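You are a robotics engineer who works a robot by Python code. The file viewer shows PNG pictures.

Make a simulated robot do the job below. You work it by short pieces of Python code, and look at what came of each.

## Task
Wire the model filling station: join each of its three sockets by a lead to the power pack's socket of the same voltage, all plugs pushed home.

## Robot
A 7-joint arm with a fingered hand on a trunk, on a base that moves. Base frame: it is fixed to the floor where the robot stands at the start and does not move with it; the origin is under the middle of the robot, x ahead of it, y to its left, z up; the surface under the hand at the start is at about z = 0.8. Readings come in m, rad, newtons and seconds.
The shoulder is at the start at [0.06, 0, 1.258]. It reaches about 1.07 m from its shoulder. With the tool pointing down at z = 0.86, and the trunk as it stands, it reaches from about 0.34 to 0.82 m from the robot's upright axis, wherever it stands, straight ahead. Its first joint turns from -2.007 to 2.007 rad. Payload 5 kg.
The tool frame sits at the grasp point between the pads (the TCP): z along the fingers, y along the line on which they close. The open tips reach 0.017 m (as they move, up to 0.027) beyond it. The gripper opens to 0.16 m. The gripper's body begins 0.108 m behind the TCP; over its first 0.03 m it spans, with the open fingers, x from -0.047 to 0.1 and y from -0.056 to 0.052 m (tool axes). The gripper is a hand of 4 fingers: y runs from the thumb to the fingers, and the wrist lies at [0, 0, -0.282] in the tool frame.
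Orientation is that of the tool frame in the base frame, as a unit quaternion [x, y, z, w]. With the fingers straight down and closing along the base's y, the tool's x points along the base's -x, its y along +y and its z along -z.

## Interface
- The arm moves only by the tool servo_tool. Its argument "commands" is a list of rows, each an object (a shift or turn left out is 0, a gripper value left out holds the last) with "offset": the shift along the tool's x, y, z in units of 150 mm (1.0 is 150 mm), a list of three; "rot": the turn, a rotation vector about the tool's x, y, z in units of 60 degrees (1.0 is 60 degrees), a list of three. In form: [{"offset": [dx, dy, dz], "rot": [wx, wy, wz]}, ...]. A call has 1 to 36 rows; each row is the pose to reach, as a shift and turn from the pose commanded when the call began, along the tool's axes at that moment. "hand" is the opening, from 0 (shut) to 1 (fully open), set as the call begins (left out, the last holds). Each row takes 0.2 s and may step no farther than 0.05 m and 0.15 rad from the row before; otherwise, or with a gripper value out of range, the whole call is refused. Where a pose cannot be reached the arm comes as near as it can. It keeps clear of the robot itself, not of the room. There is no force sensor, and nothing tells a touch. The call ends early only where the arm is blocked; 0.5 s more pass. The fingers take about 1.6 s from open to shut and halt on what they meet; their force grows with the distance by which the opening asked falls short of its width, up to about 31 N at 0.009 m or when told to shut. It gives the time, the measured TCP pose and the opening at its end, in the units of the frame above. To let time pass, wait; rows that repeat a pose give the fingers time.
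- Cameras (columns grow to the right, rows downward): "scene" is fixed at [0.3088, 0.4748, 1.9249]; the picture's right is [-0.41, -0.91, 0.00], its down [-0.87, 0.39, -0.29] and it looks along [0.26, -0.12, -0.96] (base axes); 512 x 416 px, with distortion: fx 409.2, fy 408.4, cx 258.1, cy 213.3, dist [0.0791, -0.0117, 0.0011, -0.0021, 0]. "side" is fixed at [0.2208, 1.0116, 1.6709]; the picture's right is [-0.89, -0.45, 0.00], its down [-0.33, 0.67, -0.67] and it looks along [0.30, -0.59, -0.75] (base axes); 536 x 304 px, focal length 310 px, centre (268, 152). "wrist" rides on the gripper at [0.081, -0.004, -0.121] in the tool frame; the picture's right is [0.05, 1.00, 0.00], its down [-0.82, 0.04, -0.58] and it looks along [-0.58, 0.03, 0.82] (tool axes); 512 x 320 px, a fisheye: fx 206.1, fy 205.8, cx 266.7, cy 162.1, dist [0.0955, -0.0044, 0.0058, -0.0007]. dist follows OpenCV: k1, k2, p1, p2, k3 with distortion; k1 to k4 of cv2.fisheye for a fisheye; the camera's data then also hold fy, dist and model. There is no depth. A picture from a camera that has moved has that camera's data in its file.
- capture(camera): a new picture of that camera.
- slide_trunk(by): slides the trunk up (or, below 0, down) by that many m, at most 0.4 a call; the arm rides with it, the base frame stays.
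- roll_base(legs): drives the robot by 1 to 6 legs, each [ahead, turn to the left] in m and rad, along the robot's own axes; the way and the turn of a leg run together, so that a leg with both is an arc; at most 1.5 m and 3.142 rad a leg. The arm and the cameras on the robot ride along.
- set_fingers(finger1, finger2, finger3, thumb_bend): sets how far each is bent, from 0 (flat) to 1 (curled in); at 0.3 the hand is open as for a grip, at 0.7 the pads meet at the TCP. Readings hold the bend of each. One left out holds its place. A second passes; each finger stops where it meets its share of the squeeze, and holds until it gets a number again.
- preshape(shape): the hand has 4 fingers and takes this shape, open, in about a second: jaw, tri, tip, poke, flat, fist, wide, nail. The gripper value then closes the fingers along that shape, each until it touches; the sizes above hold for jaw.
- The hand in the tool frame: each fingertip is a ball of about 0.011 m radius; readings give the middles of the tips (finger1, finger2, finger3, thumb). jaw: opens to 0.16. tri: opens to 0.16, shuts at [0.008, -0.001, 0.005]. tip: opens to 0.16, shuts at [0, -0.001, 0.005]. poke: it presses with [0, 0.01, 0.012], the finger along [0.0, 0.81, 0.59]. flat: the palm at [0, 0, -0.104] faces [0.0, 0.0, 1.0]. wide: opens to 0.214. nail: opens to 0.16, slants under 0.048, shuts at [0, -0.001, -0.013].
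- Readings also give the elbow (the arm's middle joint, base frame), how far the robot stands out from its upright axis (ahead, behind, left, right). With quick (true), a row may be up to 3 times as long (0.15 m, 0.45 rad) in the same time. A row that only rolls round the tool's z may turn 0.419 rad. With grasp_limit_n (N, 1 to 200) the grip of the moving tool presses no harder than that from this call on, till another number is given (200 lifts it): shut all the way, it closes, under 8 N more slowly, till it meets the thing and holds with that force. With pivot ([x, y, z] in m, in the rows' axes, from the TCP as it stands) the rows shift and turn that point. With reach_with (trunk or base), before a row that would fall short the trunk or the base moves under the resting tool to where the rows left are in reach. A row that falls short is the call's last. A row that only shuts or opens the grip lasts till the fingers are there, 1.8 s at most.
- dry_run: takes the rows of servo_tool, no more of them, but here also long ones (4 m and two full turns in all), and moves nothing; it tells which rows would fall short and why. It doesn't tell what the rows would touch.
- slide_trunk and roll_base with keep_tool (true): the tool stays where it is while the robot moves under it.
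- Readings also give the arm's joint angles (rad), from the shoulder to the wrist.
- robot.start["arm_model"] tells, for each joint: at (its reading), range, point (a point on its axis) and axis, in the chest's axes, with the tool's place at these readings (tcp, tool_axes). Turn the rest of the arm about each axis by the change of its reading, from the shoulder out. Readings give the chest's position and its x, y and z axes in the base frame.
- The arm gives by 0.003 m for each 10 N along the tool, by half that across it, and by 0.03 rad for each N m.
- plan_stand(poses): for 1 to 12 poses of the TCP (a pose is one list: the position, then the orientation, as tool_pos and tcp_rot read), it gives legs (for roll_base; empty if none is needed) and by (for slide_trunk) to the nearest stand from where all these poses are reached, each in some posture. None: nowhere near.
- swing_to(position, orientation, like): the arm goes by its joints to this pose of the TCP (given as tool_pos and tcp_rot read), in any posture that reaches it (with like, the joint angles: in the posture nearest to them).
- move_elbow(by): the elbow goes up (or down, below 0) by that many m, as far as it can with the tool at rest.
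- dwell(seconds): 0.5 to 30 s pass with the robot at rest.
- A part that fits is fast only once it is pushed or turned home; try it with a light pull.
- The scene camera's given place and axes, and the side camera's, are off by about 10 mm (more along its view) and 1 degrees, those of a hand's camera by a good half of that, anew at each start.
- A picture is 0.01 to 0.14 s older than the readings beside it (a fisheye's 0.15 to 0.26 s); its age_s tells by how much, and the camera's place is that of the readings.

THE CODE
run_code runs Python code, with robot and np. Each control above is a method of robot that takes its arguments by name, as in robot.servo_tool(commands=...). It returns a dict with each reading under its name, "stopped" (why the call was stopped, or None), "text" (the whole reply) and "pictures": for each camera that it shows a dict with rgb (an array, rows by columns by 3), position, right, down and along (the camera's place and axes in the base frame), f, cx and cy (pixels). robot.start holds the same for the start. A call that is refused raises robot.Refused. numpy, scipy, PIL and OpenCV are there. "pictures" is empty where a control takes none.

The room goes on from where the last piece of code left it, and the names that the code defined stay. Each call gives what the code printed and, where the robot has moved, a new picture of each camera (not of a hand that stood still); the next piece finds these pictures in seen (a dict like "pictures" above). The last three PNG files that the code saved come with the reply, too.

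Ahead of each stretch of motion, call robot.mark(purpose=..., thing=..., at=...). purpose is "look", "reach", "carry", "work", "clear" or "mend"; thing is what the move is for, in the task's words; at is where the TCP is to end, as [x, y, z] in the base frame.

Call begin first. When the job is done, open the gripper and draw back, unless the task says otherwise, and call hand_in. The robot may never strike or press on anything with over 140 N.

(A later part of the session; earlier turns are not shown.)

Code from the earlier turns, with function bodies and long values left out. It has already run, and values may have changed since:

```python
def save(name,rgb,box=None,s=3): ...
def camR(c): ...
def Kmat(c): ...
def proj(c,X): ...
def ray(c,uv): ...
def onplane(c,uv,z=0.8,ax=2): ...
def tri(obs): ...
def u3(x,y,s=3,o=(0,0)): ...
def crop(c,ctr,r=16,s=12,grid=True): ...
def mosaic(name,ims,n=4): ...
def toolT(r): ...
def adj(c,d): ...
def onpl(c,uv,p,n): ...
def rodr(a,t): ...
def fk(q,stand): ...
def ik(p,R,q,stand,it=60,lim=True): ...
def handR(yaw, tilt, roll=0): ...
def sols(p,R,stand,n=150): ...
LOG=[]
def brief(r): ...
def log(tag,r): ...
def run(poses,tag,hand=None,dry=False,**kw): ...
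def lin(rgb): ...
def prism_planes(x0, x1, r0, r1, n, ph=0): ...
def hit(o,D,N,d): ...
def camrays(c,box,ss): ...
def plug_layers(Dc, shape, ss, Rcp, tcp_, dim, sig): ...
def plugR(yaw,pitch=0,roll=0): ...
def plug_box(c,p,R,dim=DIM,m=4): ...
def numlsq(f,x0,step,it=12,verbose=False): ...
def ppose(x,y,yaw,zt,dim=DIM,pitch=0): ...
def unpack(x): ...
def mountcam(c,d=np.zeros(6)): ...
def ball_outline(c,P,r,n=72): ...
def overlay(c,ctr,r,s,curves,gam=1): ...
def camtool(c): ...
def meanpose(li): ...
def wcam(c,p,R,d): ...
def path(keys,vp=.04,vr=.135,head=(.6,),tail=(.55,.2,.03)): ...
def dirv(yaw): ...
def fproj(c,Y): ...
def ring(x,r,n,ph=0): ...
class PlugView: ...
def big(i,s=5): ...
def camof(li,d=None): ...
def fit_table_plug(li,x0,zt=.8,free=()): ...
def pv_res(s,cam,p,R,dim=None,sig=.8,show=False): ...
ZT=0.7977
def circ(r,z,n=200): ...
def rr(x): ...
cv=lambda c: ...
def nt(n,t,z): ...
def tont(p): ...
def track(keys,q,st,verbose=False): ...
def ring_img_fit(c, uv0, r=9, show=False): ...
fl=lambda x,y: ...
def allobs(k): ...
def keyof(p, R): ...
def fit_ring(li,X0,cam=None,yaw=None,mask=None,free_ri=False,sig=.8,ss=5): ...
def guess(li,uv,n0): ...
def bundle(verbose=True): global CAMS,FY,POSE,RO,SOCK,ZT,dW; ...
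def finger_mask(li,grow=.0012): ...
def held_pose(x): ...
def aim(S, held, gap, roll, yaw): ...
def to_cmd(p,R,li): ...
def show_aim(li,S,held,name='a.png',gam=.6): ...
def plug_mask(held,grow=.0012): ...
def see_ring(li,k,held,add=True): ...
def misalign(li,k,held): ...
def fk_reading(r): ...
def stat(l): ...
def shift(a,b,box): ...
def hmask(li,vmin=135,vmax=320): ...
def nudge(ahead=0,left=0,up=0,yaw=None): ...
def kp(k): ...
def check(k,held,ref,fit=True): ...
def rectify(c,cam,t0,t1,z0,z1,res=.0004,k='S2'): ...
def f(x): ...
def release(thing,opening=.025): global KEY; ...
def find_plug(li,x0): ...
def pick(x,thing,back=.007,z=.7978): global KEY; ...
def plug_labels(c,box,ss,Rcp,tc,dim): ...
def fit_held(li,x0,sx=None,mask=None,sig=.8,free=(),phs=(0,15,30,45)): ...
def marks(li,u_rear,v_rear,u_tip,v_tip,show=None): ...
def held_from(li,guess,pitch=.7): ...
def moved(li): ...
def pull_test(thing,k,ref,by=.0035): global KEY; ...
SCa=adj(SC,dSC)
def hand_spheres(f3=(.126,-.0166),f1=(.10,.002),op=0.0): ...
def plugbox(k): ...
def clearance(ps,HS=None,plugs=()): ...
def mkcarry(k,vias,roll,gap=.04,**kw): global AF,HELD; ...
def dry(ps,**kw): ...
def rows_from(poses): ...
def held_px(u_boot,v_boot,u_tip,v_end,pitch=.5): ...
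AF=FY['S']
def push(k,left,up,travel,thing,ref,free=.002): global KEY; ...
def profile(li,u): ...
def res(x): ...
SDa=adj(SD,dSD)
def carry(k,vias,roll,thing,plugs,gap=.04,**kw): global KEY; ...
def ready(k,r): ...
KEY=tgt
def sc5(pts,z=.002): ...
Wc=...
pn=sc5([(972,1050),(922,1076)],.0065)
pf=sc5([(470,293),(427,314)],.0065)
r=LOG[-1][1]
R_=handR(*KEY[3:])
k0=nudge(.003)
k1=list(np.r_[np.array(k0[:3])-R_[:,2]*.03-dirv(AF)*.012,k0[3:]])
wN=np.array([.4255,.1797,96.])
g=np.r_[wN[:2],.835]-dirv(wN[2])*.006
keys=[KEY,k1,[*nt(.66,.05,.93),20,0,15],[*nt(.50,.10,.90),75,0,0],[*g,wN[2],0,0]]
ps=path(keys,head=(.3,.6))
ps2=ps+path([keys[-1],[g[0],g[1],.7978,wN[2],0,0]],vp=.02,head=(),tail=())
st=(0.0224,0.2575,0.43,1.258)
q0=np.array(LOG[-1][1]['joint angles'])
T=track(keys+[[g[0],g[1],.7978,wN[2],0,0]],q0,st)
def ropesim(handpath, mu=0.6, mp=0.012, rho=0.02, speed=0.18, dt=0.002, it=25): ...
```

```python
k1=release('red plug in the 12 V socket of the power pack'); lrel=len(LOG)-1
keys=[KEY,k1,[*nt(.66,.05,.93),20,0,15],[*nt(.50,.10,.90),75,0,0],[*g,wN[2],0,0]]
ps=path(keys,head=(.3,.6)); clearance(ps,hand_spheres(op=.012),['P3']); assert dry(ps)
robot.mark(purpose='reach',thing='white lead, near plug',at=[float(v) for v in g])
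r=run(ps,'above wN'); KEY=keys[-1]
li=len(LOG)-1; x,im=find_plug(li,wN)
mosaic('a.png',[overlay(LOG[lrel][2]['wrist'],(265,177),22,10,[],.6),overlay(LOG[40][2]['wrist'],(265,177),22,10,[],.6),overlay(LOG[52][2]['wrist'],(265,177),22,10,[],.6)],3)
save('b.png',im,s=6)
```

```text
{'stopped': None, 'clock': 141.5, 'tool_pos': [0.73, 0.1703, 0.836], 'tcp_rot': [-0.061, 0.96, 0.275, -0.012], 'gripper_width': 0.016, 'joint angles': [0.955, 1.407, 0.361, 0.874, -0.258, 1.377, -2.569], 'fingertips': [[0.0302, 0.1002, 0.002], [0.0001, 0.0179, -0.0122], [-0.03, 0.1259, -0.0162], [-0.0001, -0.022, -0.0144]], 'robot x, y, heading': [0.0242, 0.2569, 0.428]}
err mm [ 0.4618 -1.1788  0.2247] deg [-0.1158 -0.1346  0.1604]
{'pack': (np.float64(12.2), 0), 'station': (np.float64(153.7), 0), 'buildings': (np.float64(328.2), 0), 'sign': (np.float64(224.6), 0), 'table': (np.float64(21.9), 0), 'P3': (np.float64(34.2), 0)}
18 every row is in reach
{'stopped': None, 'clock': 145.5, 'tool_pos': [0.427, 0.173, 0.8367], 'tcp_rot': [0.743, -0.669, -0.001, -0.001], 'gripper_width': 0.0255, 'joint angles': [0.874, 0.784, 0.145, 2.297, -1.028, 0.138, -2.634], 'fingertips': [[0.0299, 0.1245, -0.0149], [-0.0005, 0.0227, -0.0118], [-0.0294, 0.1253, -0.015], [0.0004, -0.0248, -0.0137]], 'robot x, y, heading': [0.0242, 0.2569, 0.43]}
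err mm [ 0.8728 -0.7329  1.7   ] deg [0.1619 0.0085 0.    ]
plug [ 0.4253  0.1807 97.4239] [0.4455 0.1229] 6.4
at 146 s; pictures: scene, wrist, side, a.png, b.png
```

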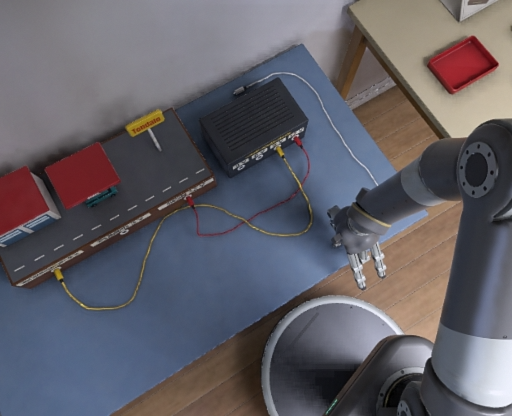

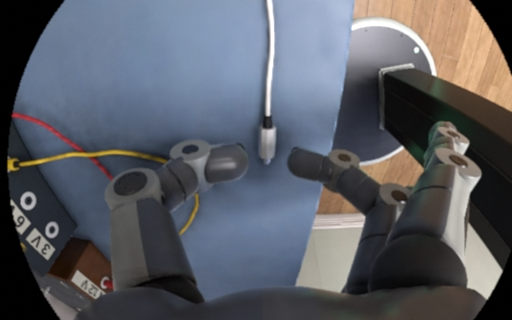

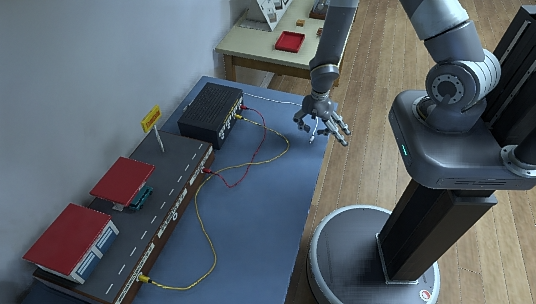

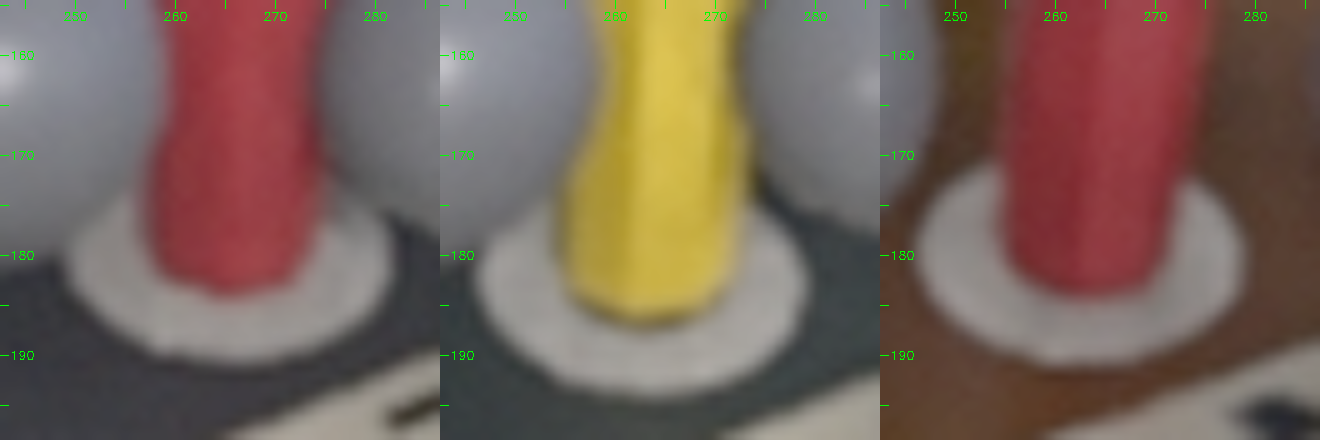

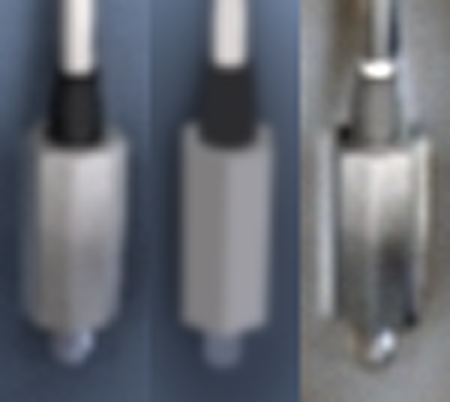

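```python
pick(x,'white lead, near plug',back=.006)
save('a.png',LOG[-1][2]['wrist']['rgb'],box=(190,100,345,215),s=8)
```

```text
{'stopped': None, 'clock': 146.9, 'tool_pos': [0.4233, 0.1746, 0.7982], 'tcp_rot': [0.749, -0.662, 0.0, -0.001], 'gripper_width': 0.0255, 'joint angles': [0.737, 0.881, 0.007, 2.26, -1.021, 0.002, -2.548], 'fingertips': [[0.0299, 0.1245, -0.0149], [-0.0005, 0.0227, -0.0118], [-0.0294, 0.1253, -0.015], [0.0004, -0.0248, -0.0137]], 'robot x, y, heading': [0.0242, 0.2569, 0.43]}
err mm [-2.5878 -0.5954  0.4   ] deg [ 0.0861 -0.0756 -0.3673]
{'stopped': None, 'clock': 148.2, 'tool_pos': [0.4233, 0.1747, 0.7983], 'tcp_rot': [0.75, -0.661, -0.001, -0.002], 'gripper_width': 0.0088, 'joint angles': [0.735, 0.88, 0.005, 2.26, -1.021, 0.0, -2.548], 'fingertips': [[0.0301, 0.1198, -0.0105], [0.0005, 0.0123, -0.012], [-0.031, 0.1172, -0.0078], [0.0001, -0.0193, -0.0131]], 'robot x, y, heading': [0.0242, 0.2569, 0.43]}
err mm [-2.5878 -0.4954  0.5   ] deg [ 0.2479 -0.0651 -0.2055]
at 148 s; pictures: scene, wrist, side, a.png
```

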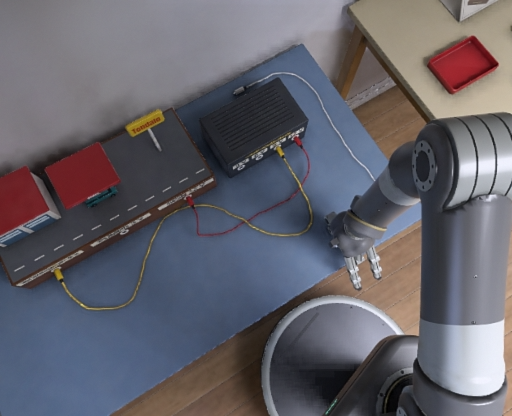

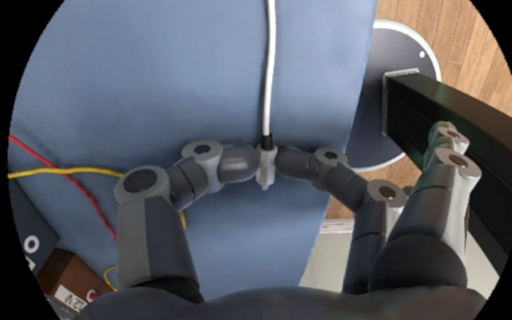

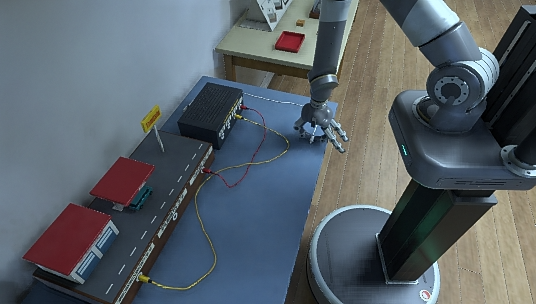

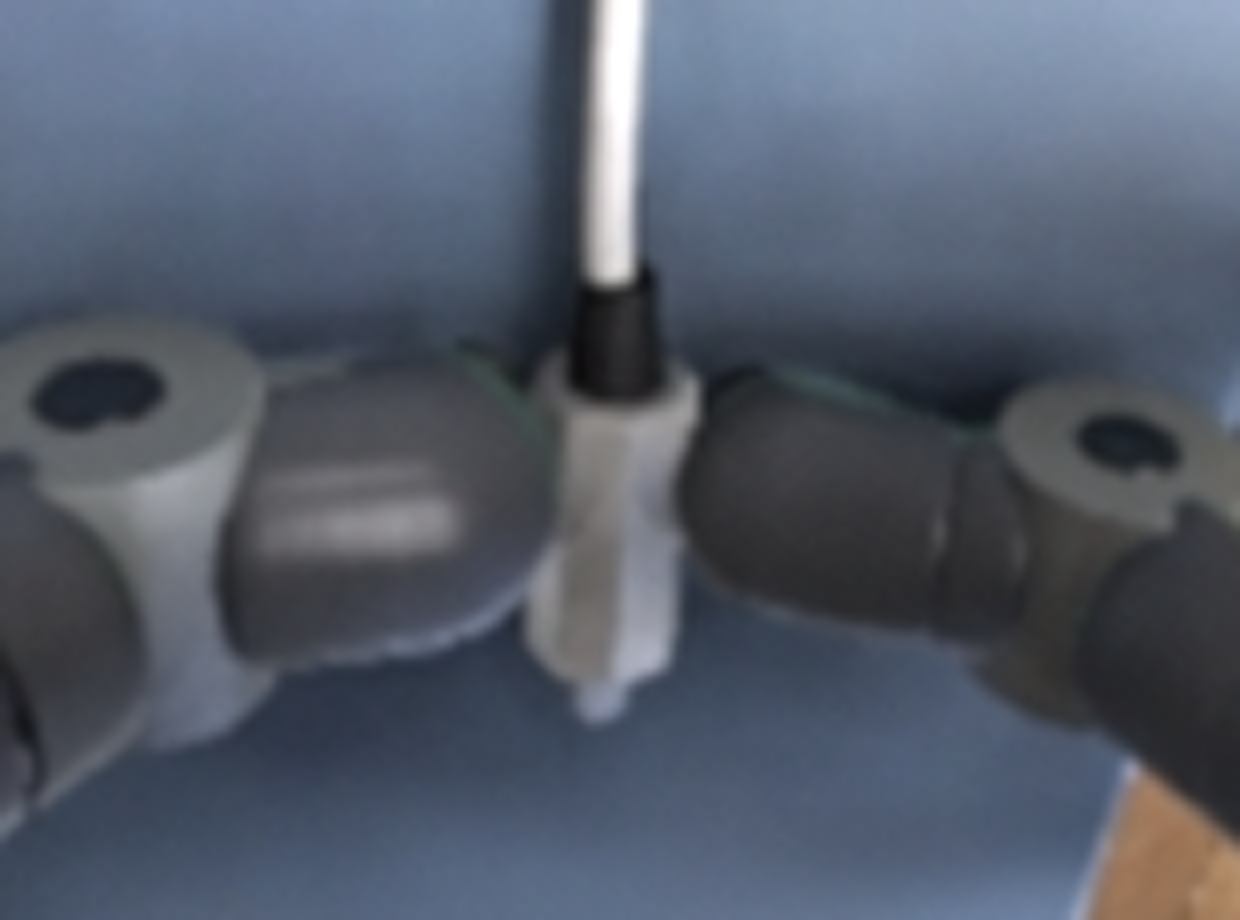

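```python
for l in (7,32,43,55,len(LOG)-1): r=LOG[l][1]; print(l,r['gripper_width'],r['fingertips'][1],r['fingertips'][3],r['tool_pos'][2])
hp=[(.44,.10,.87),(.40,0,1.05),(.33,-.08,1.21),(.27,-.12,1.31),(.24,-.12,1.38),(.24,-.10,1.44),(.25,-.05,1.48),(.40,.2,1.28),(.58,.52,1.0),(.68,.61,.84)]
for mp in(.004,.012):
    o=ropesim(hp,mp=mp)
    for h,X in zip(hp,o): print(h,X[-1].round(3),'dir',round(np.degrees(np.arctan2(*(X[-1]-X[-3])[1::-1]))),'minn',X[:,0].min().round(2),'mint',X[:,1].min().round(2))
    print()
lift=[list(np.r_[np.array(KEY[:3])+[0,0,dz],KEY[3:]]) for dz in(.001,.005,.013,.022)]
ks=[lift[-1],[*nt(.44,.10,.87),92,0,0],[*nt(.40,0,1.05),70,0,0],[*nt(.33,-.08,1.21),48,0,0],[*nt(.27,-.12,1.31),35,0,0]]
ps=[kp(q) for q in lift]+path(ks,vp=.035,head=(.35,.7)); dry(ps)
ks2=ks+[[*nt(.24,-.12,1.38),28,0,0],[*nt(.24,-.10,1.44),22,0,0],[*nt(.25,-.05,1.48),20,0,0],[*nt(.40,.2,1.28),12,0,5],[*nt(.58,.52,1.0),8,0,20],[*nt(.70,.61,.84),7.6,0,30]]
pl=path(ks2,vp=.06,vr=.3,head=(),tail=()); dry(pl)
print(track(ks2,LOG[-1][1]['joint angles'],st)[::3].round(2))
```

```text
7 0.0132 [0.0, 0.0153, -0.0119] [-0.0003, -0.0189, -0.0141] 0.7993
32 0.0151 [0.0002, 0.0165, -0.012] [0.0003, -0.0198, -0.0136] 0.7995
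43 0.0138 [0.0, 0.0158, -0.0112] [0.0003, -0.0201, -0.0123] 0.7989
55 0.0152 [-0.0004, 0.0159, -0.0123] [0.0, -0.0206, -0.0141] 0.7992
66 0.0088 [0.0005, 0.0123, -0.012] [0.0001, -0.0193, -0.0131] 0.7983
(0.44, 0.1, 0.87) [0.995 0.118 0.801] dir 89 minn 0.44 mint -0.08
(0.4, 0, 1.05) [0.995 0.117 0.801] dir 89 minn 0.4 mint -0.06
(0.33, -0.08, 1.21) [0.979 0.095 0.801] dir 54 minn 0.33 mint -0.08
(0.27, -0.12, 1.31) [ 0.783 -0.028  0.801] dir 10 minn 0.27 mint -0.12
(0.24, -0.12, 1.38) [ 0.714 -0.041  0.801] dir 11 minn 0.24 mint -0.12
(0.24, -0.1, 1.44) [ 0.64  -0.052  0.801] dir 9 minn 0.24 mint -0.1
(0.25, -0.05, 1.48) [ 0.591 -0.058  0.801] dir 5 minn 0.25 mint -0.07
(0.4, 0.2, 1.28) [ 0.583 -0.058  0.801] dir -3 minn 0.4 mint -0.06
(0.58, 0.52, 1.0) [ 0.583 -0.058  0.801] dir -4 minn 0.45 mint -0.06
(0.68, 0.61, 0.84) [ 0.583 -0.058  0.801] dir -4 minn 0.47 mint -0.06

(0.44, 0.1, 0.87) [0.995 0.118 0.801] dir 89 minn 0.44 mint -0.08
(0.4, 0, 1.05) [0.995 0.118 0.801] dir 89 minn 0.4 mint -0.06
(0.33, -0.08, 1.21) [0.984 0.103 0.801] dir 53 minn 0.33 mint -0.08
(0.27, -0.12, 1.31) [ 0.85  -0.025  0.801] dir 17 minn 0.27 mint -0.12
(0.24, -0.12, 1.38) [ 0.752 -0.047  0.801] dir 8 minn 0.24 mint -0.12
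(0.24, -0.1, 1.44) [ 0.723 -0.05   0.801] dir 9 minn 0.24 mint -0.1
(0.25, -0.05, 1.48) [ 0.672 -0.055  0.801] dir -1 minn 0.25 mint -0.06
(0.4, 0.2, 1.28) [ 0.671 -0.055  0.801] dir -4 minn 0.4 mint -0.06
(0.58, 0.52, 1.0) [ 0.67  -0.055  0.801] dir -6 minn 0.45 mint -0.06
(0.68, 0.61, 0.84) [ 0.668 -0.055  0.801] dir -7 minn 0.49 mint -0.06

24 would fall short: row 13, 14, 15, 16, 17, 18, 19, 20, 21, 22, 23, 24 (row 13: joint 1, 7 at its end (1 is at the shoulder); short by 0.038 m and 0.07 rad; another posture of the arm reaches the last pose; with reach_with the robot looks for a place from which the rows are in reach)
31 would fall short: row 5, 6, 7, 8, 9, 10, 11, 12, 13, 14, 15, 16, 17, 18, 19, 20 (row 5: joint 1, 7 at its end (1 is at the shoulder); short by 0.056 m and 0.105 rad; another posture of the arm reaches the last pose; with reach_with the robot looks for a place from which the rows are in reach)
[[ 0.99  0.78  0.25  2.3  -1.21  0.22 -2.52  0.  ]
 [ 1.49  0.56  0.65  2.34 -0.94  0.54 -2.89  0.  ]
 [ 1.95  0.46  1.1   2.28 -0.86  0.87 -3.    0.03]
 [ 1.95  0.12  0.91  2.16 -0.41  1.06 -3.    0.39]
 [ 1.62  0.    0.25  1.98 -0.39  1.37 -3.    0.66]
 [-0.12 -0.31 -1.22  1.8  -1.04  1.81 -3.    0.35]
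 [-0.06 -0.31 -1.05  1.59 -1.22  2.2  -3.    0.37]
 [ 0.2  -0.31 -0.68  1.71 -1.12  2.25 -3.    0.23]
 [ 0.86 -0.31 -0.12  1.95 -0.66  1.96 -3.    0.08]
 [ 0.7  -0.31 -0.03  2.13 -0.47  1.69 -2.62  0.05]
 [ 0.43 -0.26 -0.04  2.23 -0.3   1.42 -2.25  0.  ]
 [ 0.26 -0.08  0.    2.25 -0.11  1.14 -2.    0.  ]
 [ 0.18  0.16  0.09  2.2   0.09  0.89 -1.86  0.  ]
 [ 0.18  0.44  0.2   2.07  0.22  0.68 -1.78  0.  ]
 [ 0.21  0.76  0.31  1.84  0.25  0.55 -1.75  0.  ]
 [ 0.24  1.09  0.39  1.52  0.17  0.54 -1.76  0.  ]
 [ 0.26  1.19  0.44  1.42  0.1   0.55 -1.73  0.  ]]
at 148 s; pictures: scene, wrist, side
```

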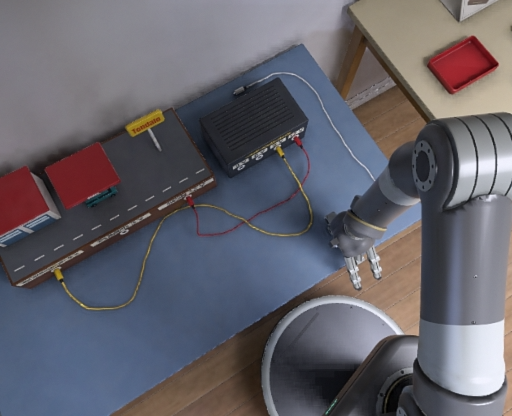

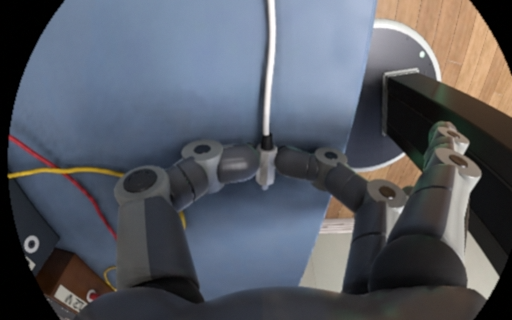

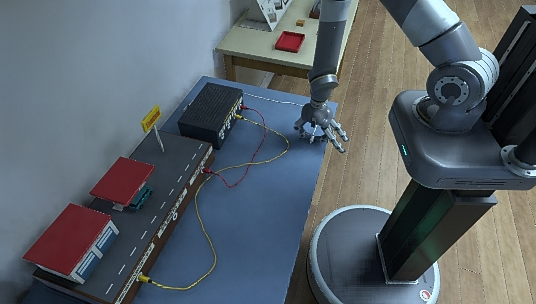

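```python
hp=[(.44,.10,.87),(.41,.02,1.03),(.35,-.06,1.2),(.315,-.10,1.33),(.30,-.11,1.43),(.30,-.10,1.50),(.30,-.08,1.55),(.42,.2,1.3),(.58,.52,1.0),(.68,.61,.84)]
yw=[86,38,-8,-28,-33,-33,-30,-8,5,7.6]; rl=[0]*7+[4,18,30]
for mp in(.004,.012):
    o=ropesim(hp,mp=mp)
    for h,X in zip(hp,o): print(h,X[-1].round(3),'dir',round(np.degrees(np.arctan2(*(X[-1]-X[-3])[1::-1]))),'minn',X[:,0].min().round(2),'mint',X[:,1].min().round(2))
    print()
ks2=[lift[-1]]+[[*nt(*h),y,0,q] for h,y,q in zip(hp,yw,rl)]
ps=[kp(q) for q in lift]+path(ks2[:5],vp=.04,head=(.35,.7)); dry(ps)
pl=path(ks2,vp=.06,vr=.3,head=(),tail=()); dry(pl)
print(track(ks2,LOG[-1][1]['joint angles'],st)[::3].round(2))
```

```text
(0.44, 0.1, 0.87) [0.995 0.118 0.801] dir 89 minn 0.44 mint -0.08
(0.41, 0.02, 1.03) [0.995 0.117 0.801] dir 89 minn 0.41 mint -0.07
(0.35, -0.06, 1.2) [0.987 0.105 0.801] dir 51 minn 0.35 mint -0.06
(0.315, -0.1, 1.33) [ 0.804 -0.017  0.801] dir 11 minn 0.31 mint -0.1
(0.3, -0.11, 1.43) [ 0.722 -0.032  0.801] dir 8 minn 0.3 mint -0.11
(0.3, -0.1, 1.5) [ 0.638 -0.048  0.801] dir 11 minn 0.3 mint -0.1
(0.3, -0.08, 1.55) [ 0.568 -0.059  0.801] dir 8 minn 0.3 mint -0.08
(0.42, 0.2, 1.3) [ 0.559 -0.06   0.801] dir 2 minn 0.41 mint -0.06
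(0.58, 0.52, 1.0) [ 0.559 -0.06   0.801] dir 2 minn 0.42 mint -0.06
(0.68, 0.61, 0.84) [ 0.559 -0.06   0.801] dir 2 minn 0.44 mint -0.06

(0.44, 0.1, 0.87) [0.995 0.118 0.801] dir 89 minn 0.44 mint -0.08
(0.41, 0.02, 1.03) [0.995 0.118 0.801] dir 89 minn 0.41 mint -0.07
(0.35, -0.06, 1.2) [0.989 0.11  0.801] dir 51 minn 0.35 mint -0.06
(0.315, -0.1, 1.33) [ 0.903 -0.025  0.801] dir -4 minn 0.31 mint -0.1
(0.3, -0.11, 1.43) [ 0.772 -0.053  0.801] dir 8 minn 0.3 mint -0.11
(0.3, -0.1, 1.5) [ 0.712 -0.058  0.801] dir 7 minn 0.3 mint -0.1
(0.3, -0.08, 1.55) [ 0.622 -0.069  0.801] dir 2 minn 0.3 mint -0.08
(0.42, 0.2, 1.3) [ 0.618 -0.069  0.801] dir -3 minn 0.41 mint -0.07
(0.58, 0.52, 1.0) [ 0.617 -0.069  0.801] dir -4 minn 0.43 mint -0.07
(0.68, 0.61, 0.84) [ 0.616 -0.069  0.801] dir -8 minn 0.46 mint -0.07

25 every row is in reach
32 would fall short: row 14, 19, 20 (row 14: joint 7 at its end (1 is at the shoulder); short by 0.006 m and 0.017 rad; another posture of the arm reaches the last pose; with reach_with the robot looks for a place from which the rows are in reach)
[[ 0.98  0.78  0.23  2.3  -1.2   0.21 -2.48  0.  ]
 [ 1.36  0.59  0.54  2.34 -0.95  0.46 -2.58  0.  ]
 [ 1.51  0.4   0.61  2.32 -0.61  0.62 -2.66  0.  ]
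 [ 1.4   0.19  0.36  2.26 -0.32  0.83 -2.75  0.  ]
 [ 1.19  0.06 -0.    2.15 -0.3   1.09 -2.65  0.  ]
 [ 1.09 -0.02 -0.23  1.95 -0.42  1.44 -2.52  0.  ]
 [ 1.05 -0.03 -0.34  1.67 -0.58  1.82 -2.55  0.  ]
 [ 1.04  0.01 -0.36  1.33 -0.82  2.28 -2.8   0.  ]
 [ 0.91 -0.11 -0.32  1.35 -0.96  2.43 -2.89  0.  ]
 [ 0.72 -0.27 -0.25  1.7  -0.77  2.12 -2.53  0.  ]
 [ 0.66 -0.31 -0.11  1.96 -0.57  1.83 -2.27  0.02]
 [ 0.49 -0.29 -0.05  2.14 -0.39  1.54 -2.02  0.  ]
 [ 0.32 -0.16  0.    2.22 -0.22  1.26 -1.81  0.  ]
 [ 0.19  0.05  0.06  2.22 -0.04  0.98 -1.68  0.  ]
 [ 0.14  0.31  0.14  2.13  0.12  0.75 -1.64  0.  ]
 [ 0.16  0.61  0.25  1.96  0.21  0.57 -1.64  0.  ]
 [ 0.23  0.95  0.38  1.7   0.19  0.48 -1.69  0.  ]
 [ 0.28  1.16  0.46  1.5   0.11  0.49 -1.71  0.  ]]
at 148 s; pictures: scene, wrist, side
```

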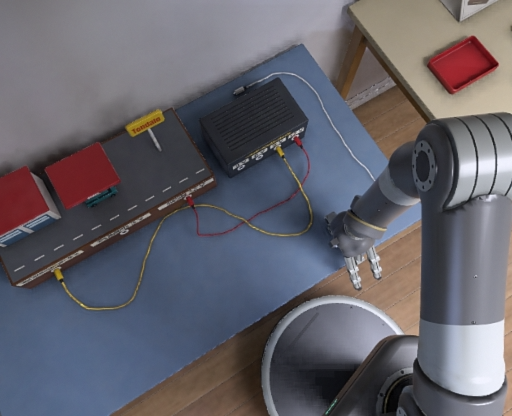

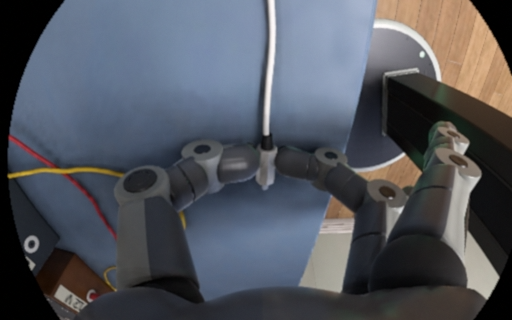

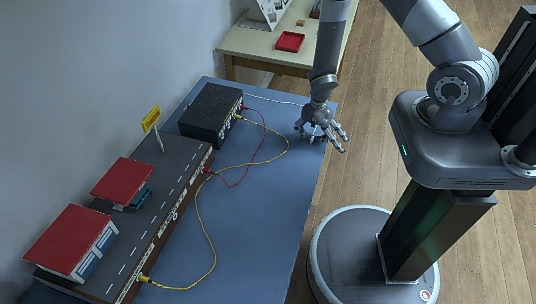

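```python
yw=[86,36,-14,-38,-45,-46,-44,-14,4,7.6]
ks2=[lift[-1]]+[[*nt(*h),y,0,q] for h,y,q in zip(hp,yw,rl)]
ps=[kp(q) for q in lift]+path(ks2[:5],vp=.034,head=(.35,.7),tail=(.8,.6,.35,.1)); assert dry(ps)
robot.mark(purpose='carry',thing='white lead: lift it to draw its far plug out from behind the power pack',at=[float(v) for v in ks2[4][:3]])
r=run(ps,'white up a',grasp_limit_n=31); KEY=ks2[4]; moved(len(LOG)-1)
save('a.png',LOG[-1][2]['side']['rgb'],box=(140,0,400,220),s=5)
save('b.png',LOG[-1][2]['wrist']['rgb'],s=3)
```

```text
26 every row is in reach
{'stopped': None, 'clock': 153.9, 'tool_pos': [0.3235, -0.0567, 1.3295], 'tcp_rot': [0.327, 0.945, 0.001, -0.002], 'gripper_width': 0.005, 'joint angles': [1.655, -0.033, 0.279, 1.789, -0.492, 1.662, -2.356], 'fingertips': [[0.0296, 0.0937, 0.004], [0.0002, 0.012, -0.0118], [-0.0299, 0.1084, -0.0016], [0.0002, -0.0162, -0.0146]], 'robot x, y, heading': [0.0242, 0.2569, 0.43]}
err mm [-1.9585  0.7608 -0.5   ] deg [ 0.183   0.1794 -0.1745]
pack [-0.18  0.05] pack back [-0.18  0.51] station [0.02 0.02] [0.01 0.04]
at 154 s; pictures: scene, wrist, side, a.png, b.png
```

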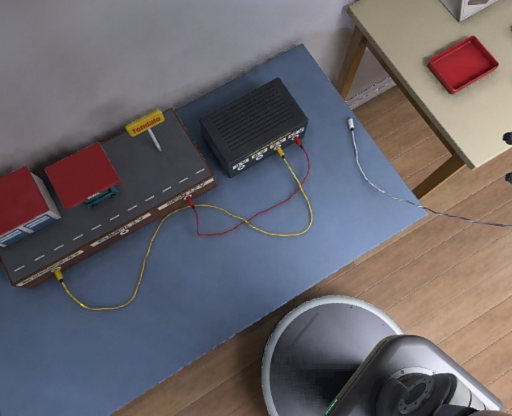

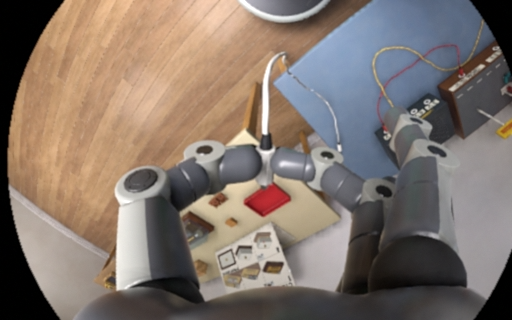

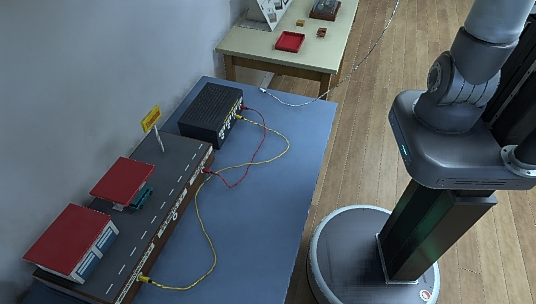

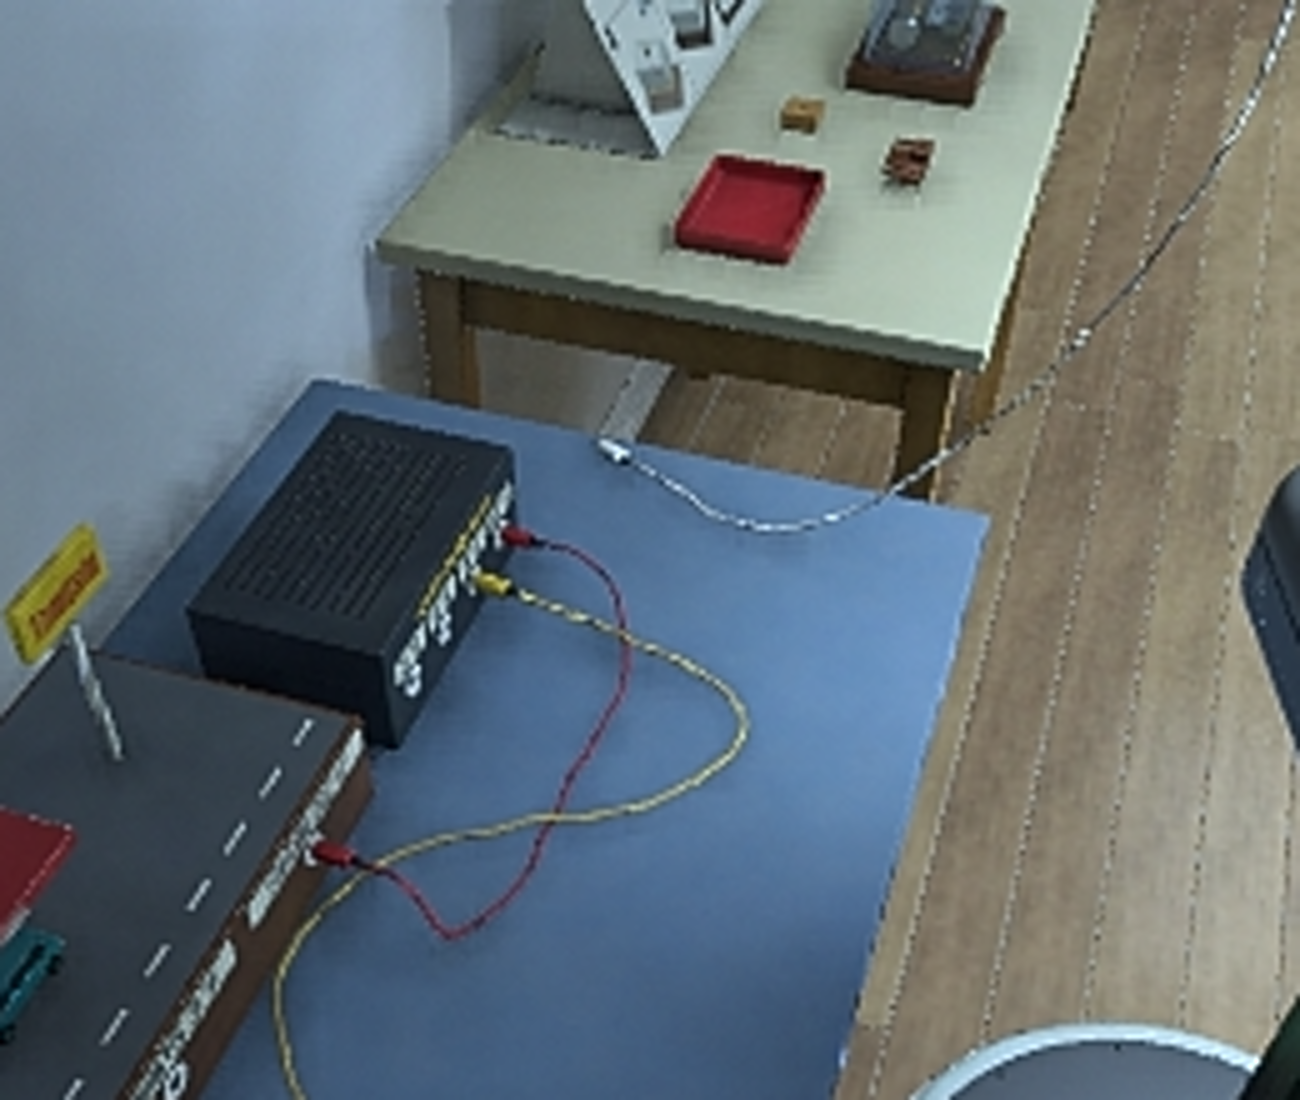

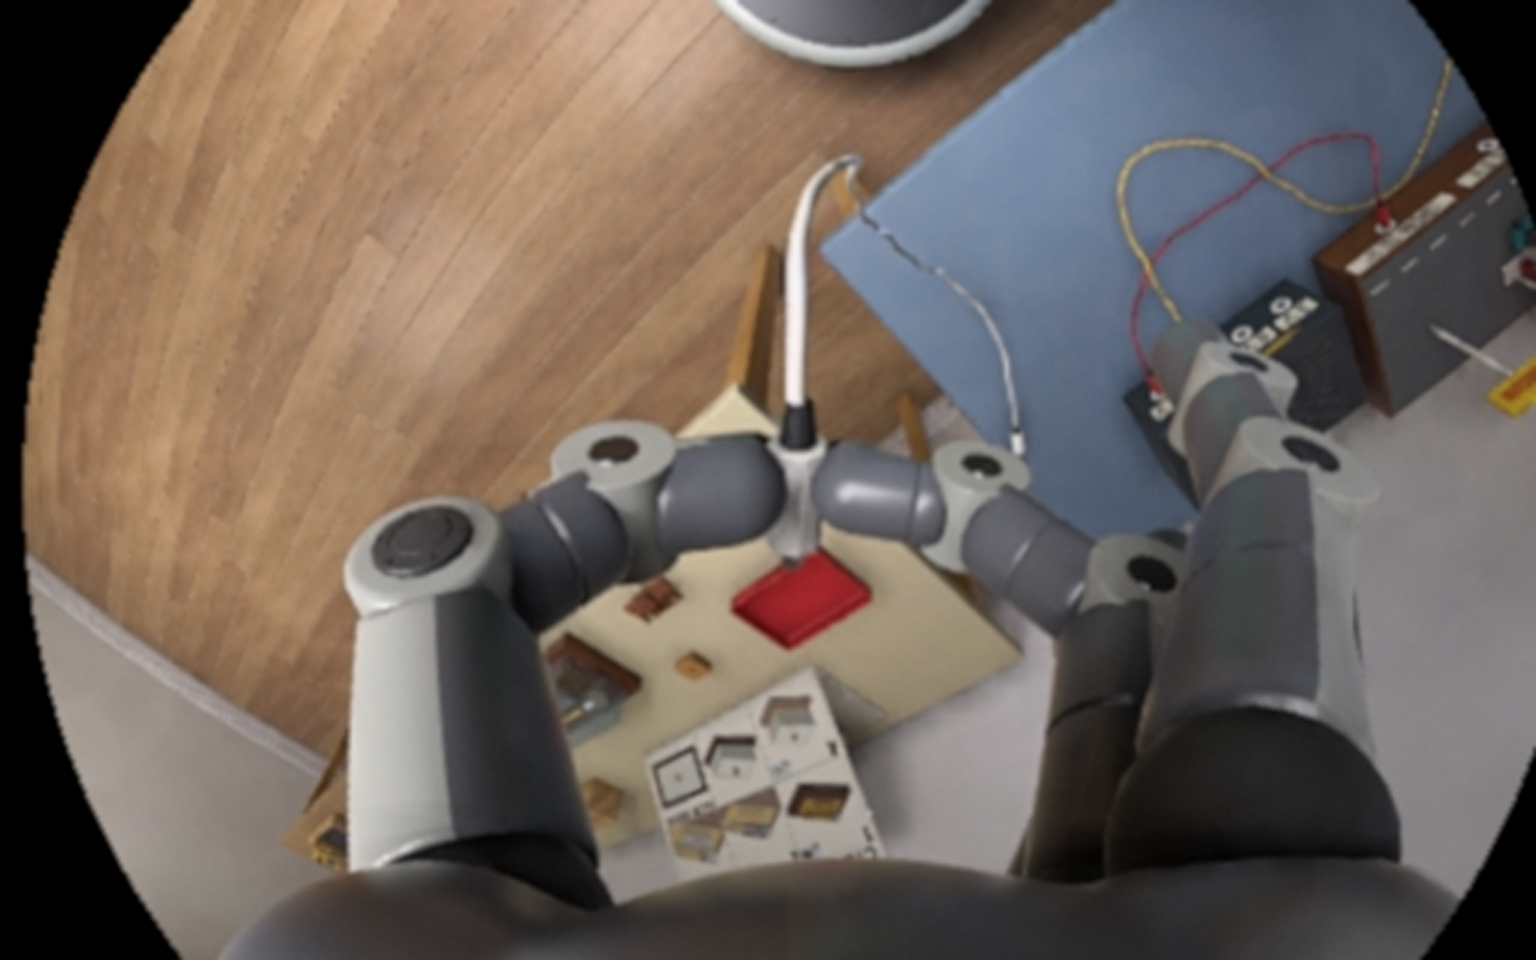

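```python
P=LOG[-1][2]
mosaic('a.png',[overlay(P['scene'],(358,140),30,12,[]),overlay(P['side'],(275,95),30,12,[])],2)
print(tont(onplane(SCa,[(350,119),(352,128)],ZT+.0065)), tont(onplane(SDa,[(260,88.5),(264.5,91)],ZT+.0065)))
print(tont(onplane(SCa,[(353.5,140),(357,160),(365,178)],ZT+.002)))
print('edge',tont(onplane(SCa,[(302,44),(348,106),(427,213)],ZT)))
print(tri([(SCa,(365,178)),(SDa,(293,105.5))]))
```

```text
[[ 0.7406 -0.1147  0.8051]
 [ 0.7132 -0.1033  0.8051]] [[ 0.7414 -0.1174  0.8051]
 [ 0.7158 -0.1064  0.8051]]
[[ 0.6801 -0.0874  0.8006]
 [ 0.6223 -0.0604  0.8006]
 [ 0.5644 -0.0485  0.8006]]
edge [[ 1.0359 -0.1336  0.7986]
 [ 0.7817 -0.1368  0.7986]
 [ 0.3902 -0.1364  0.7986]]
(array([0.5652, 0.0298, 0.8083]), [array([-0.2, -0.3]), array([0.2, 0.1])])
at 154 s; pictures: a.png
```

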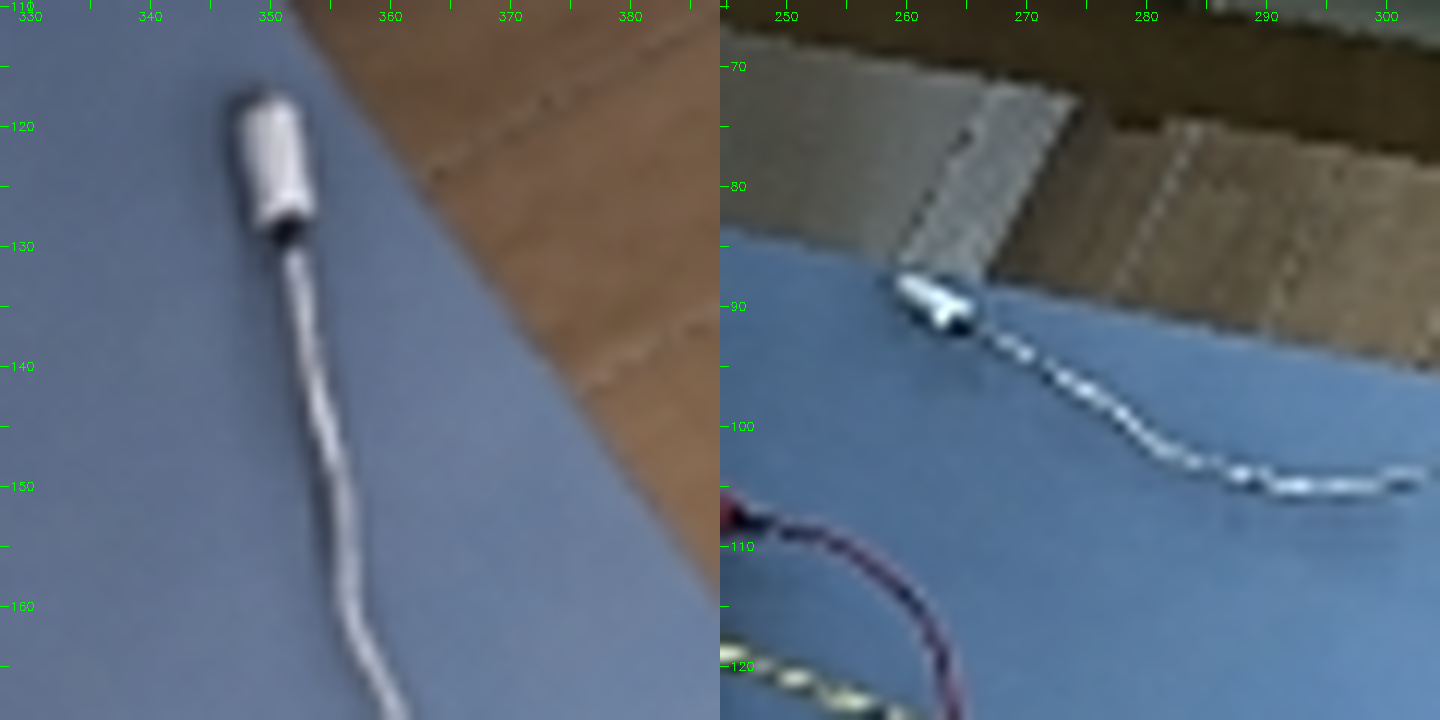

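```python
def ropesim2(handpath,mu=.6,mp=.002,rho=.02,speed=.15,dt=.002,settle=.8):
    top=np.array(handpath[0]); 
    W=np.array([top,top+[.02,0,-.2],[.40,-.055,.93],[.48,-.05,.845],[.5644,-.0485,.803],[.6223,-.0604,.8006],[.68,-.0874,.8006],[.705,-.10,.8006]])
    s=np.r_[0,np.cumsum(np.linalg.norm(np.diff(W,axis=0),axis=1))]; N=33
    u=np.linspace(0,s[-1],N); X=np.stack([np.interp(u,s,W[:,i]) for i in range(3)],1); X=np.r_[X,[[.727,-.109,.8006]]]
    L=np.linalg.norm(np.diff(X,axis=0),axis=1); m=np.full(N+1,rho*L.mean()); m[-1]=mp; w=1/m; w[0]=0
    H=np.array(handpath); hs=np.r_[0,np.cumsum(np.linalg.norm(np.diff(H,axis=0),axis=1))]
    V=np.zeros_like(X); out=[]; nst=int((hs[-1]/speed+.5+settle)/dt); z0=ZT+.002; j=0
    for k in range(nst):
        d=min((k*dt-settle)*speed,hs[-1]); V[:,2]-=9.81*dt; V*=.99; P=X+V*dt; P[0]=[np.interp(d,hs,H[:,i]) for i in range(3)]
        for _ in range(3):
            D=np.diff(P,axis=0); l=np.linalg.norm(D,axis=1); n=D/l[:,None]
            A=np.diag(w[:-1]+w[1:]); off=-w[1:-1]*(n[:-1]*n[1:]).sum(1); A+=np.diag(off,1)+np.diag(off,-1)
            la=np.linalg.solve(A+np.eye(N)*1e-3,l-L); F=n*la[:,None]; P[:-1]+=w[:-1,None]*F; P[1:]-=w[1:,None]*F
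            on=(P[:,2]<z0)&(P[:,0]>.389)&(P[:,1]>-.136)&(P[:,2]>z0-.02); pen=np.where(on,z0-P[:,2],0); P[:,2]+=pen
            dx=P[:,:2]-X[:,:2]; nd=np.linalg.norm(dx,axis=1)+1e-12; P[:,:2]-=dx*np.minimum(1,mu*pen/nd)[:,None]*(w>0)[:,None]
        V=(P-X)/dt; X=P
        if j<len(hs) and d>=hs[j]: out.append(X.copy()); j+=1
    return out,s[-1]
def top(h,y): return np.array(h)+np.r_[-.06*np.cos(np.radians(y-7.6)),-.06*np.sin(np.radians(y-7.6)),-.025]
hp2=[(.315,-.10,1.33),(.33,-.05,1.42),(.35,-.01,1.48),(.43,.15,1.38),(.52,.38,1.14),(.62,.56,.93),(.68,.61,.84)]; yw2=[-38,-38,-36,-20,-4,5,7.6]
for mp in(.001,.003):
    o,Lr=ropesim2([top(h,y) for h,y in zip(hp2,yw2)],mp=mp); print(Lr)
    for h,X in zip(hp2,o): print(h,X[-1].round(3),'dir',round(np.degrees(np.arctan2(*(X[-1]-X[-3])[1::-1]))),'minn',X[:,0].min().round(2),'on table',(X[:,2]<.803).sum())
ks3=[KEY]+[[*nt(*h),y,0,q] for h,y,q in zip(hp2[1:],yw2[1:],[0,0,0,8,22,30])]
dry(path(ks3))
```

```text
0.7680948345664094
(0.315, -0.1, 1.33) [ 0.714 -0.103  0.801] dir -22 minn 0.27 on table 9
(0.33, -0.05, 1.42) [ 0.654 -0.087  0.801] dir -10 minn 0.29 on table 6
(0.35, -0.01, 1.48) [ 0.578 -0.072  0.801] dir -15 minn 0.31 on table 4
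(0.43, 0.15, 1.38) [ 0.572 -0.071  0.801] dir -16 minn 0.38 on table 9
(0.52, 0.38, 1.14) [ 0.572 -0.071  0.801] dir -16 minn 0.4 on table 19
(0.62, 0.56, 0.93) [ 0.572 -0.07   0.801] dir -16 minn 0.4 on table 25
(0.68, 0.61, 0.84) [ 0.566 -0.069  0.801] dir -19 minn 0.43 on table 31
0.7680948345664094
(0.315, -0.1, 1.33) [ 0.724 -0.107  0.801] dir -23 minn 0.27 on table 9
(0.33, -0.05, 1.42) [ 0.685 -0.098  0.801] dir -11 minn 0.29 on table 4
(0.35, -0.01, 1.48) [ 0.617 -0.082  0.801] dir -17 minn 0.31 on table 3
(0.43, 0.15, 1.38) [ 0.612 -0.08   0.801] dir -19 minn 0.38 on table 9
(0.52, 0.38, 1.14) [ 0.612 -0.08   0.801] dir -19 minn 0.42 on table 19
(0.62, 0.56, 0.93) [ 0.611 -0.08   0.801] dir -19 minn 0.43 on table 24
(0.68, 0.61, 0.84) [ 0.607 -0.079  0.801] dir -23 minn 0.45 on table 31
32 every row is in reach
at 154 s; pictures: scene, wrist, side
```

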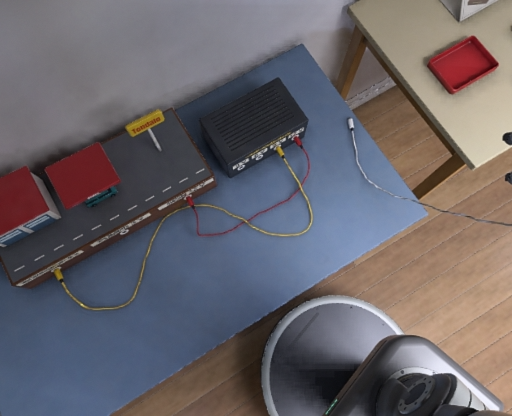

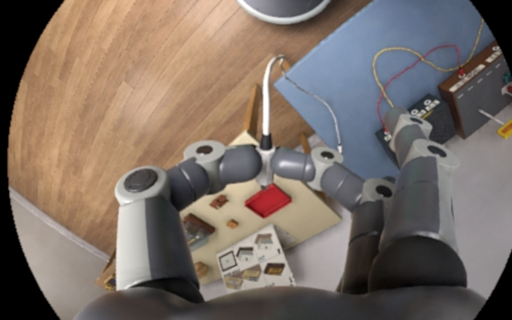

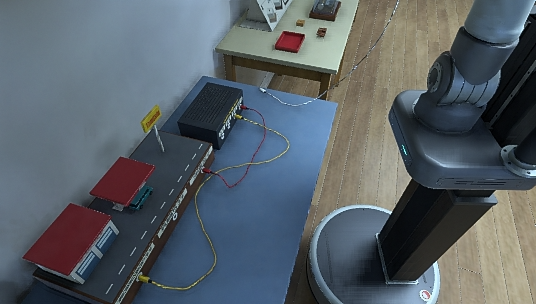

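```python
ks3=[KEY,[*nt(.335,-.035,1.41),-36,0,0],[*nt(.375,.035,1.49),-30,0,0]]
ps=path(ks3,vp=.024,head=(.4,.7),tail=(.7,.4,.1)); assert dry(ps)
robot.mark(purpose='carry',thing='white lead: lift it to draw its far plug into the open',at=[float(v) for v in ks3[-1][:3]])
r=run(ps,'white up b'); KEY=ks3[-1]
save('a.png',LOG[-1][2]['scene']['rgb'],box=(250,90,470,270),s=6)
```

```text
12 every row is in reach
{'stopped': None, 'clock': 157.2, 'tool_pos': [0.3657, 0.0837, 1.4907], 'tcp_rot': [0.261, 0.965, 0.001, 0.0], 'gripper_width': 0.005, 'joint angles': [1.477, -0.176, 0.36, 1.51, -0.747, 2.257, -2.534], 'fingertips': [[0.0296, 0.0937, 0.004], [0.0002, 0.012, -0.0118], [-0.0299, 0.1084, -0.0016], [0.0002, -0.0162, -0.0146]], 'robot x, y, heading': [0.0242, 0.2569, 0.43]}
err mm [-1.3769 -0.5887  0.7   ] deg [ 0.1107 -0.0297 -0.2689]
at 157 s; pictures: scene, wrist, side, a.png
```

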